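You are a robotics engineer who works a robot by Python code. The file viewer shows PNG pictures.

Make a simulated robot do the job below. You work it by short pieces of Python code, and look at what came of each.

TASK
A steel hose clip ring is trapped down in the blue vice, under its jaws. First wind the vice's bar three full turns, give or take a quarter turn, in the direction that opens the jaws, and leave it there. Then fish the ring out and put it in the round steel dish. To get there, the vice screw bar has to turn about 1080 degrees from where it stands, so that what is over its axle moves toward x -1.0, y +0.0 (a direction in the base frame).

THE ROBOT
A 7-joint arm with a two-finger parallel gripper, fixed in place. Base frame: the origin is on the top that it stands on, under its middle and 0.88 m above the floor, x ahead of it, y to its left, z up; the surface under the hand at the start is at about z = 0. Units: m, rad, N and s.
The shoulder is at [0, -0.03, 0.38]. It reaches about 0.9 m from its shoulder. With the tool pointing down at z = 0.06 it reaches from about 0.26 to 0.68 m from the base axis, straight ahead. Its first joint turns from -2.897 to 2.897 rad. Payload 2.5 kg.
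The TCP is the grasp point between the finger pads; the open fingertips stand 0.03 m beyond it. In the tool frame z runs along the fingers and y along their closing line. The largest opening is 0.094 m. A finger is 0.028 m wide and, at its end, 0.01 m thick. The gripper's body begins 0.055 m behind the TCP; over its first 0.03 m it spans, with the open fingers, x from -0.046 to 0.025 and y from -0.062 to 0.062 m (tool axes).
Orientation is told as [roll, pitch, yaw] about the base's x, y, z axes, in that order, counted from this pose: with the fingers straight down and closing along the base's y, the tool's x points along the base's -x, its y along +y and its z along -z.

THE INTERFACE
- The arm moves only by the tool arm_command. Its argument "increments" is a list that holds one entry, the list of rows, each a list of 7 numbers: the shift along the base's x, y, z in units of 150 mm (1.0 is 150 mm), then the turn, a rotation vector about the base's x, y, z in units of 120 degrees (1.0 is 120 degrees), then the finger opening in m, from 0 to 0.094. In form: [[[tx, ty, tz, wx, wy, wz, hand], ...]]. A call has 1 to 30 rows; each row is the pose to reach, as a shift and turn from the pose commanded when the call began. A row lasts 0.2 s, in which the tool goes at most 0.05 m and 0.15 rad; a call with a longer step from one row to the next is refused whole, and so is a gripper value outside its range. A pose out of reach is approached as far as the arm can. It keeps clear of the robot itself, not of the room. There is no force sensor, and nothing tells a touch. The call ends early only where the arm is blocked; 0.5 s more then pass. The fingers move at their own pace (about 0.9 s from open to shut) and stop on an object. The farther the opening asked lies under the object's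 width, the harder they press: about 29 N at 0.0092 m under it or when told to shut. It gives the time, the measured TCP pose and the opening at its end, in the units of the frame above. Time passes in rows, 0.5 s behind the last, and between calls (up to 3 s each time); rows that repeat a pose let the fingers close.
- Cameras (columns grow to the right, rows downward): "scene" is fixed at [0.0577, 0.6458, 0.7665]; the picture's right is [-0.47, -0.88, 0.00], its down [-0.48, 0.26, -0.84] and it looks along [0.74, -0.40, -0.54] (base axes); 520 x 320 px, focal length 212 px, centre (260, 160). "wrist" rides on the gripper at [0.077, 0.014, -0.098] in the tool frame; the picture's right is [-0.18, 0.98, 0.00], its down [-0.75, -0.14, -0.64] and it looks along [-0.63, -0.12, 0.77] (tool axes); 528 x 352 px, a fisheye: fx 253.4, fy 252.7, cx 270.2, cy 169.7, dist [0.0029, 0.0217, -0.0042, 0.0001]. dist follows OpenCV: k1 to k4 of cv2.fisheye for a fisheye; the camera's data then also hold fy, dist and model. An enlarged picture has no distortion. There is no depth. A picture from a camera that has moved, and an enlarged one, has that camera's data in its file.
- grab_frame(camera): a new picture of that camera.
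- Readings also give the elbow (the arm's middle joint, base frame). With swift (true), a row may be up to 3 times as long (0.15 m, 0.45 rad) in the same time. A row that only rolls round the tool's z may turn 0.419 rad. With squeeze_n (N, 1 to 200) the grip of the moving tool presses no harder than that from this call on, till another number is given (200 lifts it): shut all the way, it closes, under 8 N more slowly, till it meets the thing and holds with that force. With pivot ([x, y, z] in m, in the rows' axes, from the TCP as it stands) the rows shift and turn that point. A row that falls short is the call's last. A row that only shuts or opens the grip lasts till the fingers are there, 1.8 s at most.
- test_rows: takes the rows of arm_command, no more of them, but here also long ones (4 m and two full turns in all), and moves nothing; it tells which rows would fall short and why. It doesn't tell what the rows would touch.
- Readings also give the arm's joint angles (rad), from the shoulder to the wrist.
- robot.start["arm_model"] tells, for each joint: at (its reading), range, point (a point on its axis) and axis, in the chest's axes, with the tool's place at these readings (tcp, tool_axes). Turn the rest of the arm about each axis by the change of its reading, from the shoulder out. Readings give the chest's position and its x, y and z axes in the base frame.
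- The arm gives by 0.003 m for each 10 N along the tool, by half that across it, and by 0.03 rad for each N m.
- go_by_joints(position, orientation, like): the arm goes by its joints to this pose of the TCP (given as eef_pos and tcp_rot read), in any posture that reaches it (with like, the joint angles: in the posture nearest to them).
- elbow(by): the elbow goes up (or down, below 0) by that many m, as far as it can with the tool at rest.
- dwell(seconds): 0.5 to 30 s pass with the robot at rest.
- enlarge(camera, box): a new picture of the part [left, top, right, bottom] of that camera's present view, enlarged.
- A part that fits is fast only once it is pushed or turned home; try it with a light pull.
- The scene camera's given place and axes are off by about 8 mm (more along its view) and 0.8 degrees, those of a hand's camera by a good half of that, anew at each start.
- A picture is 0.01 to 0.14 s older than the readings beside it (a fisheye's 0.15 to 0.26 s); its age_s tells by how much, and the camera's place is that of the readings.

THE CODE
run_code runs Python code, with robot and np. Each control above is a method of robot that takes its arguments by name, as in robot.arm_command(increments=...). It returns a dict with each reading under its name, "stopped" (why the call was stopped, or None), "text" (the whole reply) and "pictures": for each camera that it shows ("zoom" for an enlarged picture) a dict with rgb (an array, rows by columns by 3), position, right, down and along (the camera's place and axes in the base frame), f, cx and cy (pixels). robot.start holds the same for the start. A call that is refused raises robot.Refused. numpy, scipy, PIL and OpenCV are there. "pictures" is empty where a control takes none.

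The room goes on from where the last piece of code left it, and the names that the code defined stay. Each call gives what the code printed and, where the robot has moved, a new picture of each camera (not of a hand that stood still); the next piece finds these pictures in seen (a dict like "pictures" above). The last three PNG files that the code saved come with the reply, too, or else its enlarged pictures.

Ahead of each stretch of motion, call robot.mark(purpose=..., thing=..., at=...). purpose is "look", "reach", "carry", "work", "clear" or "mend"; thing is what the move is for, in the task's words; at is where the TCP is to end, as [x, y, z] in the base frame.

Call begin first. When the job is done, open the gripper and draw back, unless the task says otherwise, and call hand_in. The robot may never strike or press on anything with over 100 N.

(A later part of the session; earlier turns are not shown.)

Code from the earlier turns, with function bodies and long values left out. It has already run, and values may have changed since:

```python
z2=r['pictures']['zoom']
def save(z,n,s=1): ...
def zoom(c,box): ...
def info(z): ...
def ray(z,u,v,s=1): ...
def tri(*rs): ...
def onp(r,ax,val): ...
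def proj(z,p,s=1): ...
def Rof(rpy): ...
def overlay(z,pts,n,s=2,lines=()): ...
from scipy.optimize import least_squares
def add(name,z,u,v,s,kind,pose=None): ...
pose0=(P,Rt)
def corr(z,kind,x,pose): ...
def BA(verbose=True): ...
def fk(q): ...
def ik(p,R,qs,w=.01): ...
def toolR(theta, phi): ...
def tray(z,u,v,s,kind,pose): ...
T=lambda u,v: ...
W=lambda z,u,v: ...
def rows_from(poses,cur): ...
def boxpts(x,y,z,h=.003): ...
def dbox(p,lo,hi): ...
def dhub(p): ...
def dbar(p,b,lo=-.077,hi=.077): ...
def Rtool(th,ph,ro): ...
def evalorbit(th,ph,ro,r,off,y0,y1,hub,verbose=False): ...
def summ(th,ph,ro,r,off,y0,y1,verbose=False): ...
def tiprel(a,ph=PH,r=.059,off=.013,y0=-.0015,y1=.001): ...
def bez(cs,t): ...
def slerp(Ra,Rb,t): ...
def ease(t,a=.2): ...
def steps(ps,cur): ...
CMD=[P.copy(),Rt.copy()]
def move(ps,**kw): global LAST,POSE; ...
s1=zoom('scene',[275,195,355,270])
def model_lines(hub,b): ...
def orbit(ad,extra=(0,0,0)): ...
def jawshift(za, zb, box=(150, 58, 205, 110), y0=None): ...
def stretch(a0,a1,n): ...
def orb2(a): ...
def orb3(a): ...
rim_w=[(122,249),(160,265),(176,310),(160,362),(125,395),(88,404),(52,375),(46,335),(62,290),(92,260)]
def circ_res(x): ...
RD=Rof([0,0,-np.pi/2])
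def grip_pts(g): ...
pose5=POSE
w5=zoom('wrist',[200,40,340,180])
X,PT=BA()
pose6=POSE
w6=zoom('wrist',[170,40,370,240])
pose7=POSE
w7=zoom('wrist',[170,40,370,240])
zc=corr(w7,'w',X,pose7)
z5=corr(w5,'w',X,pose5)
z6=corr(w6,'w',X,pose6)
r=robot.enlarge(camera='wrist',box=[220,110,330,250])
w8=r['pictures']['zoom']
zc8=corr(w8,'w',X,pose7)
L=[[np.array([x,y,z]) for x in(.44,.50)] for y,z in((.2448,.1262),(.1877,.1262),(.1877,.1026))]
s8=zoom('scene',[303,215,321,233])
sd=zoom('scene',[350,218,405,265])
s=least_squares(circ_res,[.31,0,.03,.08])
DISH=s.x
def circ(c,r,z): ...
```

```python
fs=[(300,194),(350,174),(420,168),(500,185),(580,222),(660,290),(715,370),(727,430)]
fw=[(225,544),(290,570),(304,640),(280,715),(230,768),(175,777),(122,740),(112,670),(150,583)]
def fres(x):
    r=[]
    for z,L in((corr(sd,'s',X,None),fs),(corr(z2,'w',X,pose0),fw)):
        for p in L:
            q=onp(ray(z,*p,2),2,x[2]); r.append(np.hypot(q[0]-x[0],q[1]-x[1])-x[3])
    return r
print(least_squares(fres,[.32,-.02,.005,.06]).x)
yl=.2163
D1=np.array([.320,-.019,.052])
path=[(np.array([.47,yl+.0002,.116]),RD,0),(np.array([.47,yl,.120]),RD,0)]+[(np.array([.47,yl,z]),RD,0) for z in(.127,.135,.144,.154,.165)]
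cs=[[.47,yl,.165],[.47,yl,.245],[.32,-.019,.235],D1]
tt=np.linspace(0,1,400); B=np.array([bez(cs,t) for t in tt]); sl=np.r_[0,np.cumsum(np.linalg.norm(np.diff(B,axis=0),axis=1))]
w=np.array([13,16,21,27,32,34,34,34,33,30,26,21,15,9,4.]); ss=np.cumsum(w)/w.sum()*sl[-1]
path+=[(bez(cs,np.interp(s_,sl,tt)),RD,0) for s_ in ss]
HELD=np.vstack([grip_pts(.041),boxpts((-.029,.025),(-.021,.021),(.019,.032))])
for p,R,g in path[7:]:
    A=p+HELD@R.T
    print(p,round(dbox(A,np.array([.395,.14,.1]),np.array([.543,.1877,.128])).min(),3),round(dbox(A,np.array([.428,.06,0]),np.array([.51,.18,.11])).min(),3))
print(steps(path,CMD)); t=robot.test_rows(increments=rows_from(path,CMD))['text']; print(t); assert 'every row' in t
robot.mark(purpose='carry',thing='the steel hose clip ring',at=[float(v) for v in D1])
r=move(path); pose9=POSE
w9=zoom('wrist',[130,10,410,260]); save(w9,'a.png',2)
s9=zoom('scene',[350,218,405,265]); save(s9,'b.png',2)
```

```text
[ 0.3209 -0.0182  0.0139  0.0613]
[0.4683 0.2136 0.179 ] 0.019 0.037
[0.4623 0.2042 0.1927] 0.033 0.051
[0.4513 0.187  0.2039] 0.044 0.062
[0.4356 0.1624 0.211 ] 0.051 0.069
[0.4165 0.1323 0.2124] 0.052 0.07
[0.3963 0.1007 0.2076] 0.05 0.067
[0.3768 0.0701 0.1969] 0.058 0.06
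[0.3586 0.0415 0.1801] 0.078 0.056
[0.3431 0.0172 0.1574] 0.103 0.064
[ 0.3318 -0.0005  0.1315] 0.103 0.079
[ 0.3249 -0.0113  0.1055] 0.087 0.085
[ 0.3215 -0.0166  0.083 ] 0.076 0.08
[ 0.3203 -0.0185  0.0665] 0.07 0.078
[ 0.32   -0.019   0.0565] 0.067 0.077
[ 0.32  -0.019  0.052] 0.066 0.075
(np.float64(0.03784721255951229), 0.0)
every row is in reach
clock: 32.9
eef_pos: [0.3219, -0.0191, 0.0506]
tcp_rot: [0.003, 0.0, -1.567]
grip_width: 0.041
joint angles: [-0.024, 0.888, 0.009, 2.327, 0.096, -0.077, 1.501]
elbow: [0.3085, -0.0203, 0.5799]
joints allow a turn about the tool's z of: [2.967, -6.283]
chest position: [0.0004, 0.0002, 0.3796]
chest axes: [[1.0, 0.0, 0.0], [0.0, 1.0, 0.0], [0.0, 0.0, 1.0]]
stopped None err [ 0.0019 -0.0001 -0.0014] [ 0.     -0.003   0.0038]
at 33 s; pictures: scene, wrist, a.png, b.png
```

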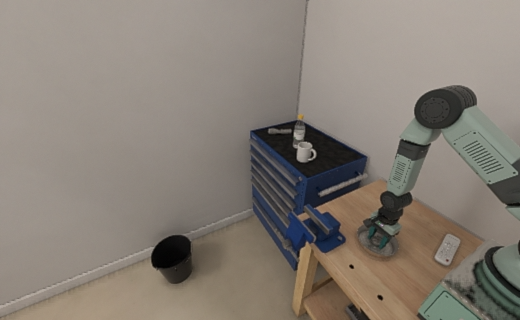

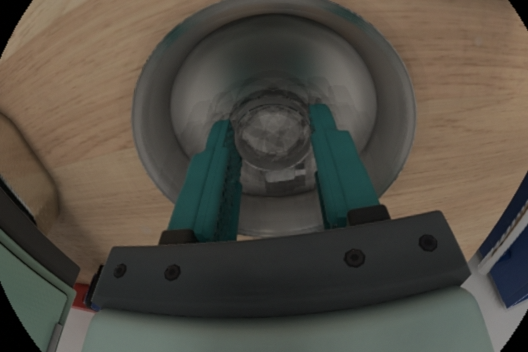

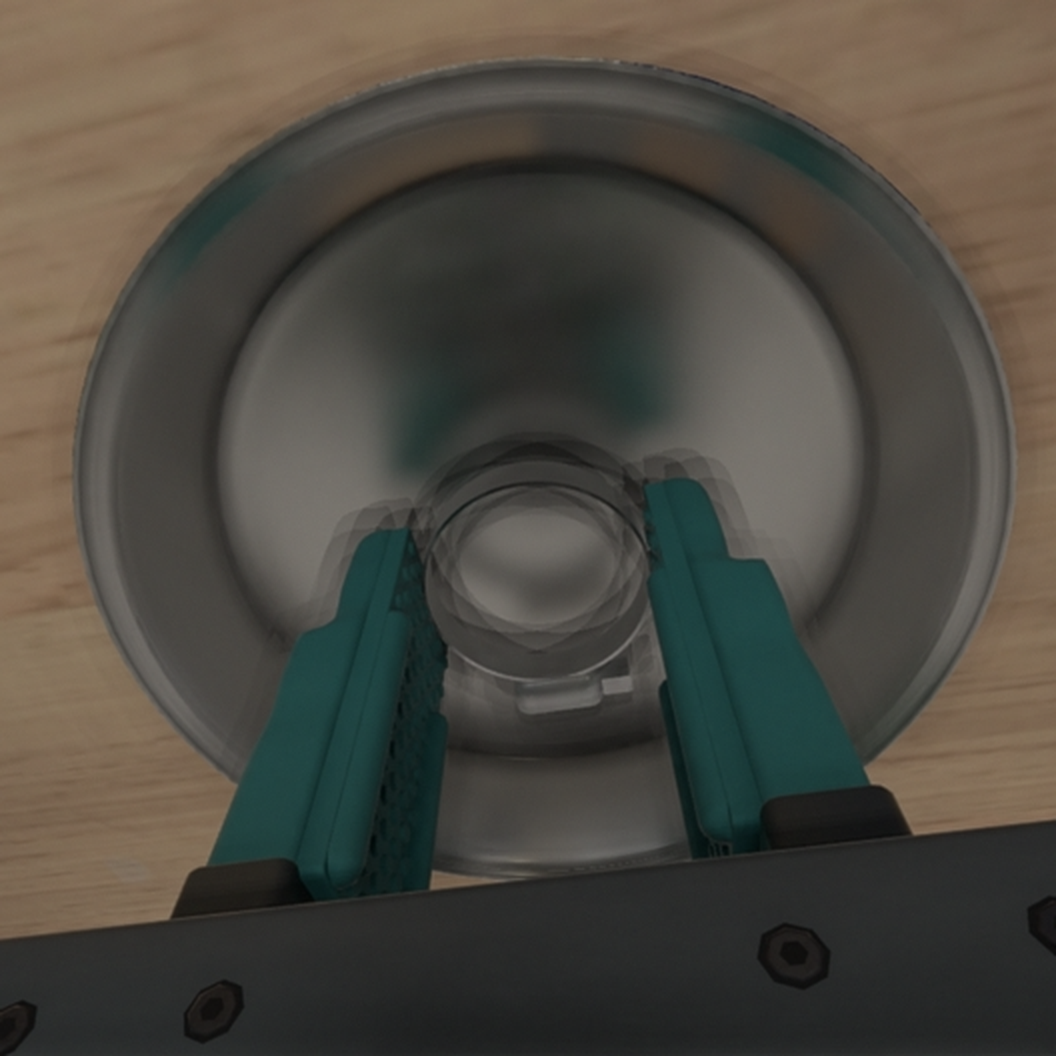

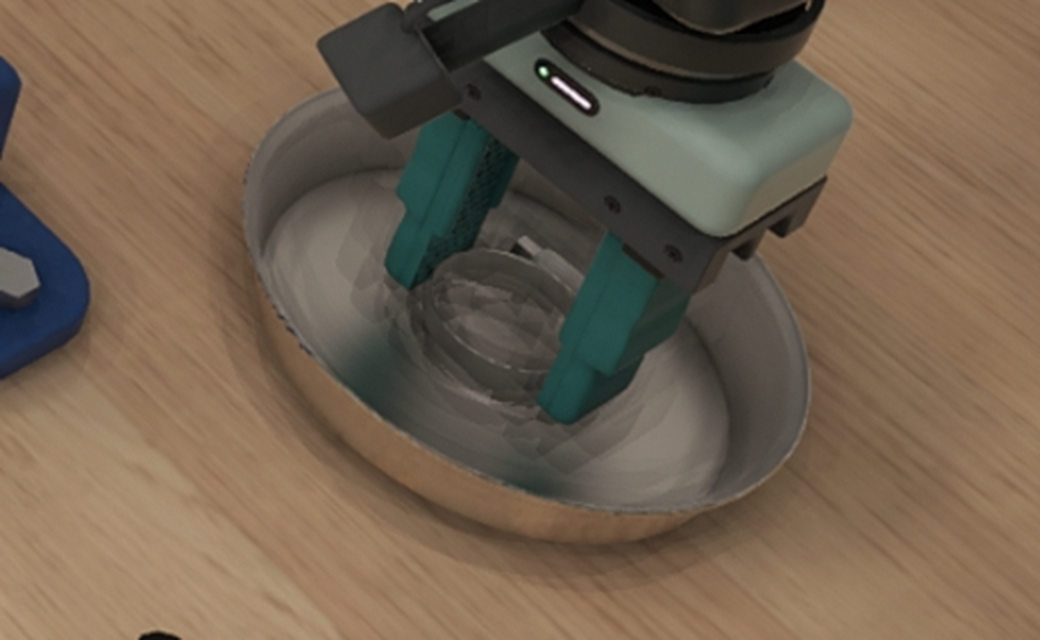

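```python
f9=[(540,170),(400,193),(290,270),(225,400),(232,540),(275,625),(520,757),(620,749),(815,612),(866,470),(835,325),(740,218),(640,178)]
r9=[(540,57),(330,105),(170,225),(78,420),(100,610),(200,750),(500,878),(680,868),(900,745),(1000,560),(1005,370),(900,190),(720,82)]
z9=corr(w9,'w',X,pose9)
def cres(x,sets):
    r=[]
    for z,L,s in sets:
        for p in L:
            q=onp(ray(z,*p,s),2,x[2]); r.append(np.hypot(q[0]-x[0],q[1]-x[1])-x[3])
    return r
for sets in ([(z9,f9,2),(corr(z2,'w',X,pose0),fw,2)],[(z9,f9,2),(corr(sd,'s',X,None),fs,2)],[(z9,r9,2),(corr(z2,'w',X,pose0),rim_w,1)]):
    s=least_squares(cres,[.32,-.02,.005,.06],args=(sets,)); print(s.x,abs(np.array(s.fun)).max())
print('dish outer bottom',[np.hypot(*(onp(ray(corr(sd,'s',X,None),*p,2),2,zz)[:2]-DISH[:2])).round(4) for zz in(0,.005) for p in[(330,420),(450,505),(600,542)]])
w9b=zoom('wrist',[215,60,335,200]); save(w9b,'a.png',2)
```

```text
[ 0.3216 -0.0173  0.0124  0.062 ] 0.002550121225256531
[ 0.3218 -0.0189  0.0097  0.0639] 0.000850459416002064
[ 0.3213 -0.0186  0.0402  0.0753] 0.0028742991359654857
dish outer bottom [np.float64(0.0551), np.float64(0.0537), np.float64(0.0576), np.float64(0.0588), np.float64(0.0579), np.float64(0.0603)]
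at 33 s; pictures: a.png
```

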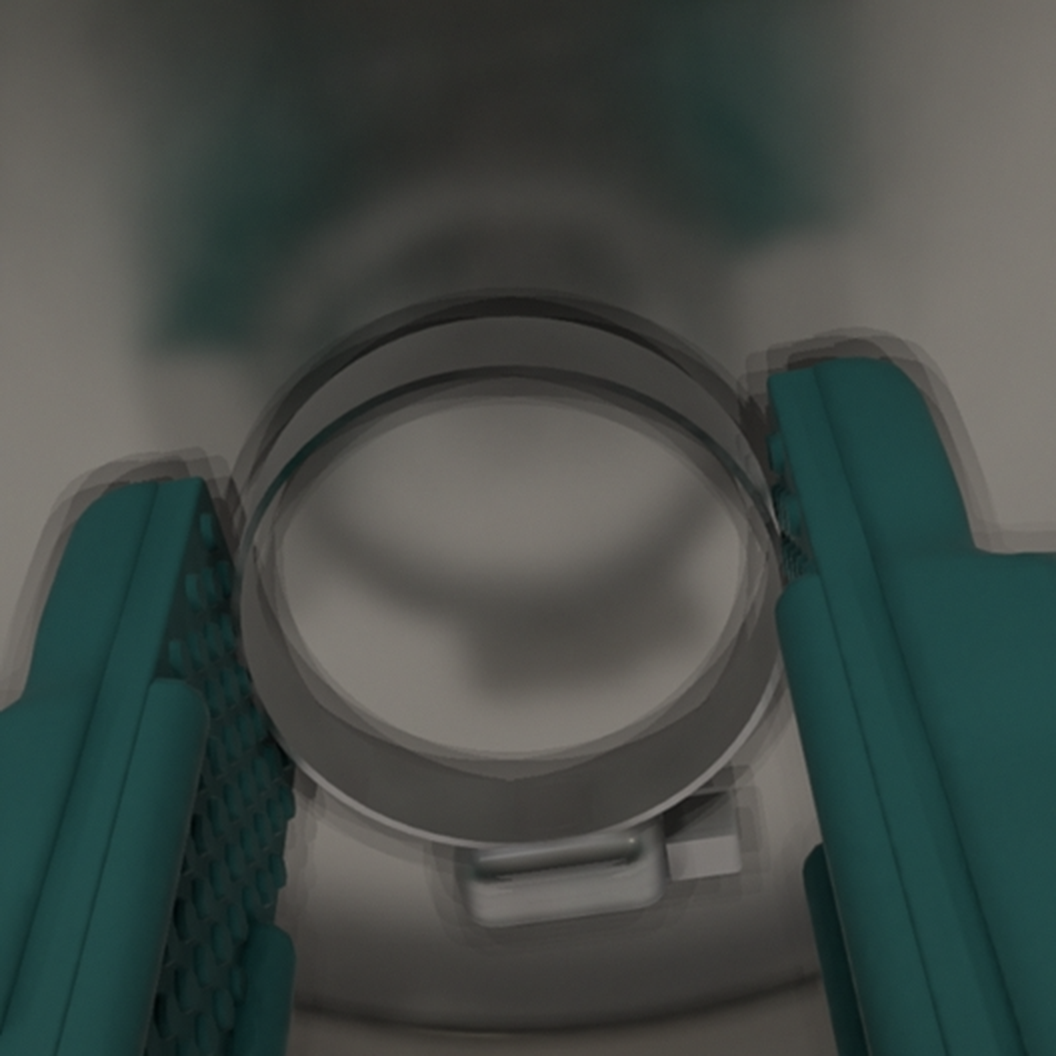

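```python
zb=corr(w9b,'w',X,pose9)
top=onp(ray(zb,512,846,2),2,pose9[0][2]-.020); print(top); bot=onp(ray(zb,512,779,2),1,top[1]); print(bot)
m=onp(ray(zb,520,605,2),1,top[1]); print(m,'floor',((top[2]+bot[2])/2+m[2])/2)
h=onp(ray(zb,565,922,2),2,top[2]-.002); m=onp(ray(zb,570,690,2),1,h[1]); print(h,m,'floor',(bot[2]+.002+m[2])/2)
```

```text
[ 0.3172 -0.0378  0.0306]
[ 0.3173 -0.0378  0.0217]
[ 0.3184 -0.0378 -0.0056] floor 0.010248460429409058
[ 0.3198 -0.0491  0.0286] [ 0.3216 -0.0491 -0.0059] floor 0.008908480350374025
at 33 s; pictures: none, as the robot has not moved
```

```python
D2=np.array([.320,-.019,.0422])
robot.mark(purpose='carry',thing='the steel hose clip ring',at=[float(v) for v in D2])
r=move([(np.array([.32,-.019,.048]),RD,0),(np.array([.32,-.019,.044]),RD,0),(D2,RD,0)])
D3=np.array([.320,-.019,.19])
robot.mark(purpose='clear',thing='the steel hose clip ring',at=[float(v) for v in D3])
ps=[(D2,RD,.062)]+[(D2+(D3-D2)*ease(i/7,.3),RD,.062 if i<3 else min(.094,.062+.011*(i-2))) for i in range(1,8)]
r=move(ps); pose10=POSE
s10=zoom('scene',[350,218,405,265]); save(s10,'a.png',2)
s11=zoom('scene',[275,195,355,270]); save(s11,'b.png',2)
w10=zoom('wrist',[190,0,350,160]); save(w10,'c.png',2)
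print(jawshift(s1,s11))
```

```text
clock: 33.7
eef_pos: [0.3193, -0.0181, 0.0432]
tcp_rot: [0.001, 0.0, -1.567]
grip_width: 0.041
joint angles: [-0.026, 0.909, 0.012, 2.321, 0.099, -0.089, 1.503]
elbow: [0.3093, -0.0179, 0.5777]
joints allow a turn about the tool's z of: [2.967, -6.283]
chest position: [0.0004, 0.0002, 0.3796]
chest axes: [[1.0, 0.0, 0.0001], [0.0, 1.0, 0.0], [-0.0001, 0.0, 1.0]]
stopped None err [-0.0007  0.0009  0.001 ] [ 0.     -0.001   0.0038]
clock: 36.2
eef_pos: [0.3199, -0.0177, 0.1905]
tcp_rot: [0.005, 0.002, -1.567]
grip_width: 0.0941
joint angles: [-0.066, 0.44, -0.033, 2.407, 0.052, 0.291, 1.553]
elbow: [0.1883, -0.0182, 0.6933]
joints allow a turn about the tool's z of: [2.618, -5.76]
chest position: [0.0004, 0.0002, 0.3796]
chest axes: [[1.0, 0.0, 0.0], [0.0, 1.0, 0.0], [0.0, 0.0, 1.0]]
stopped None err [-0.0001  0.0013  0.0005] [ 0.002  -0.005   0.0038]
(np.float64(0.01775000000000001), np.float64(10.206756595933221))
at 36 s; pictures: scene, wrist, a.png, b.png, c.png
```

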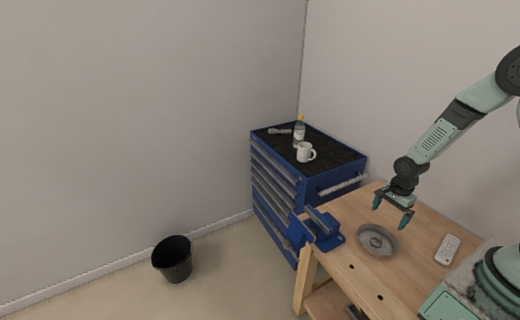

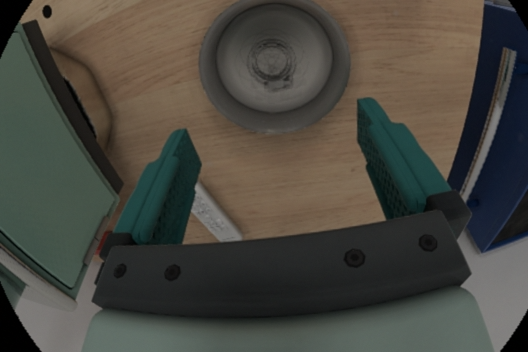

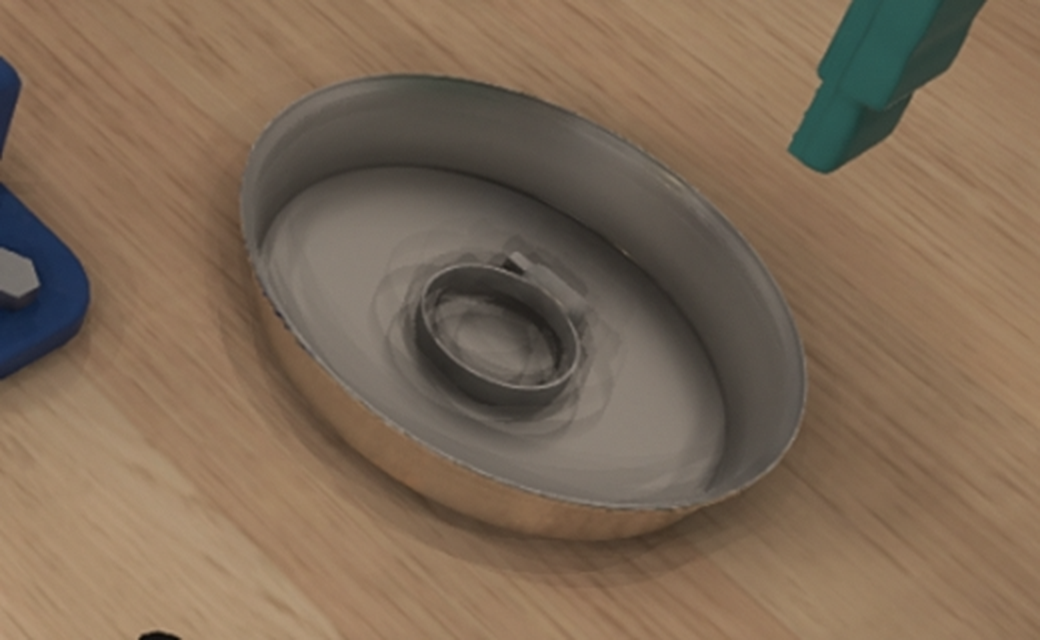

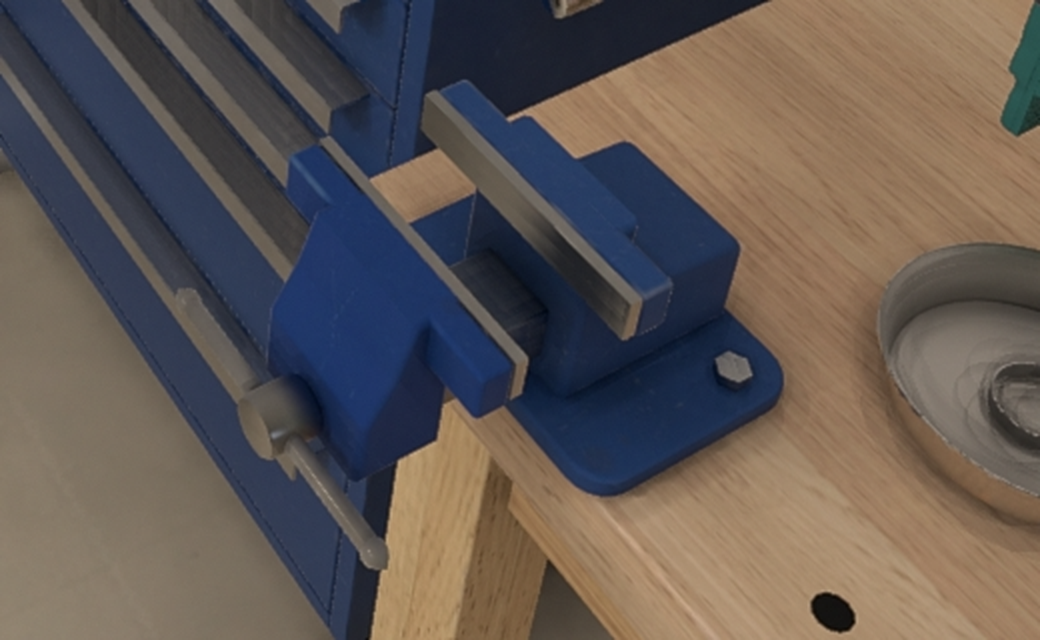

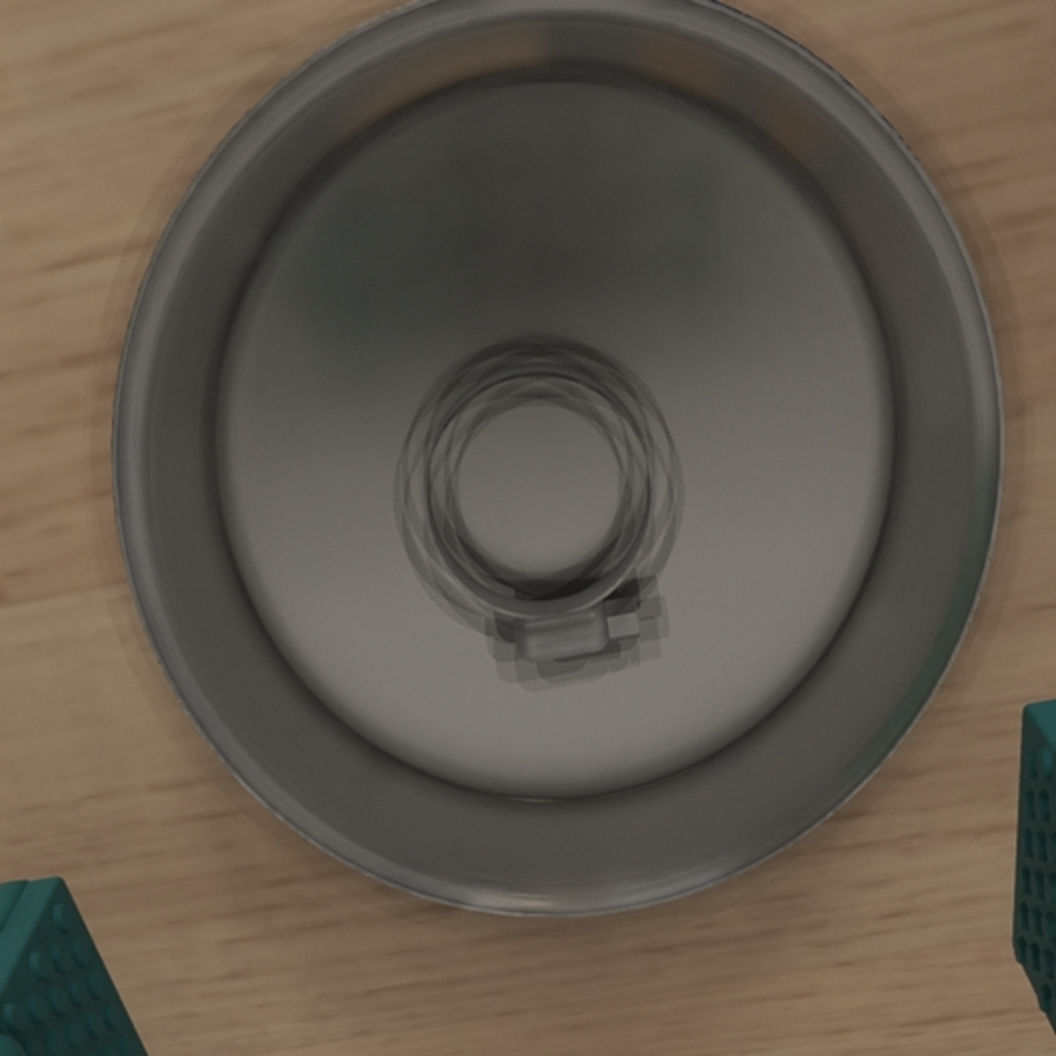

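Request:
hand_in()

```text
Handed in.
```

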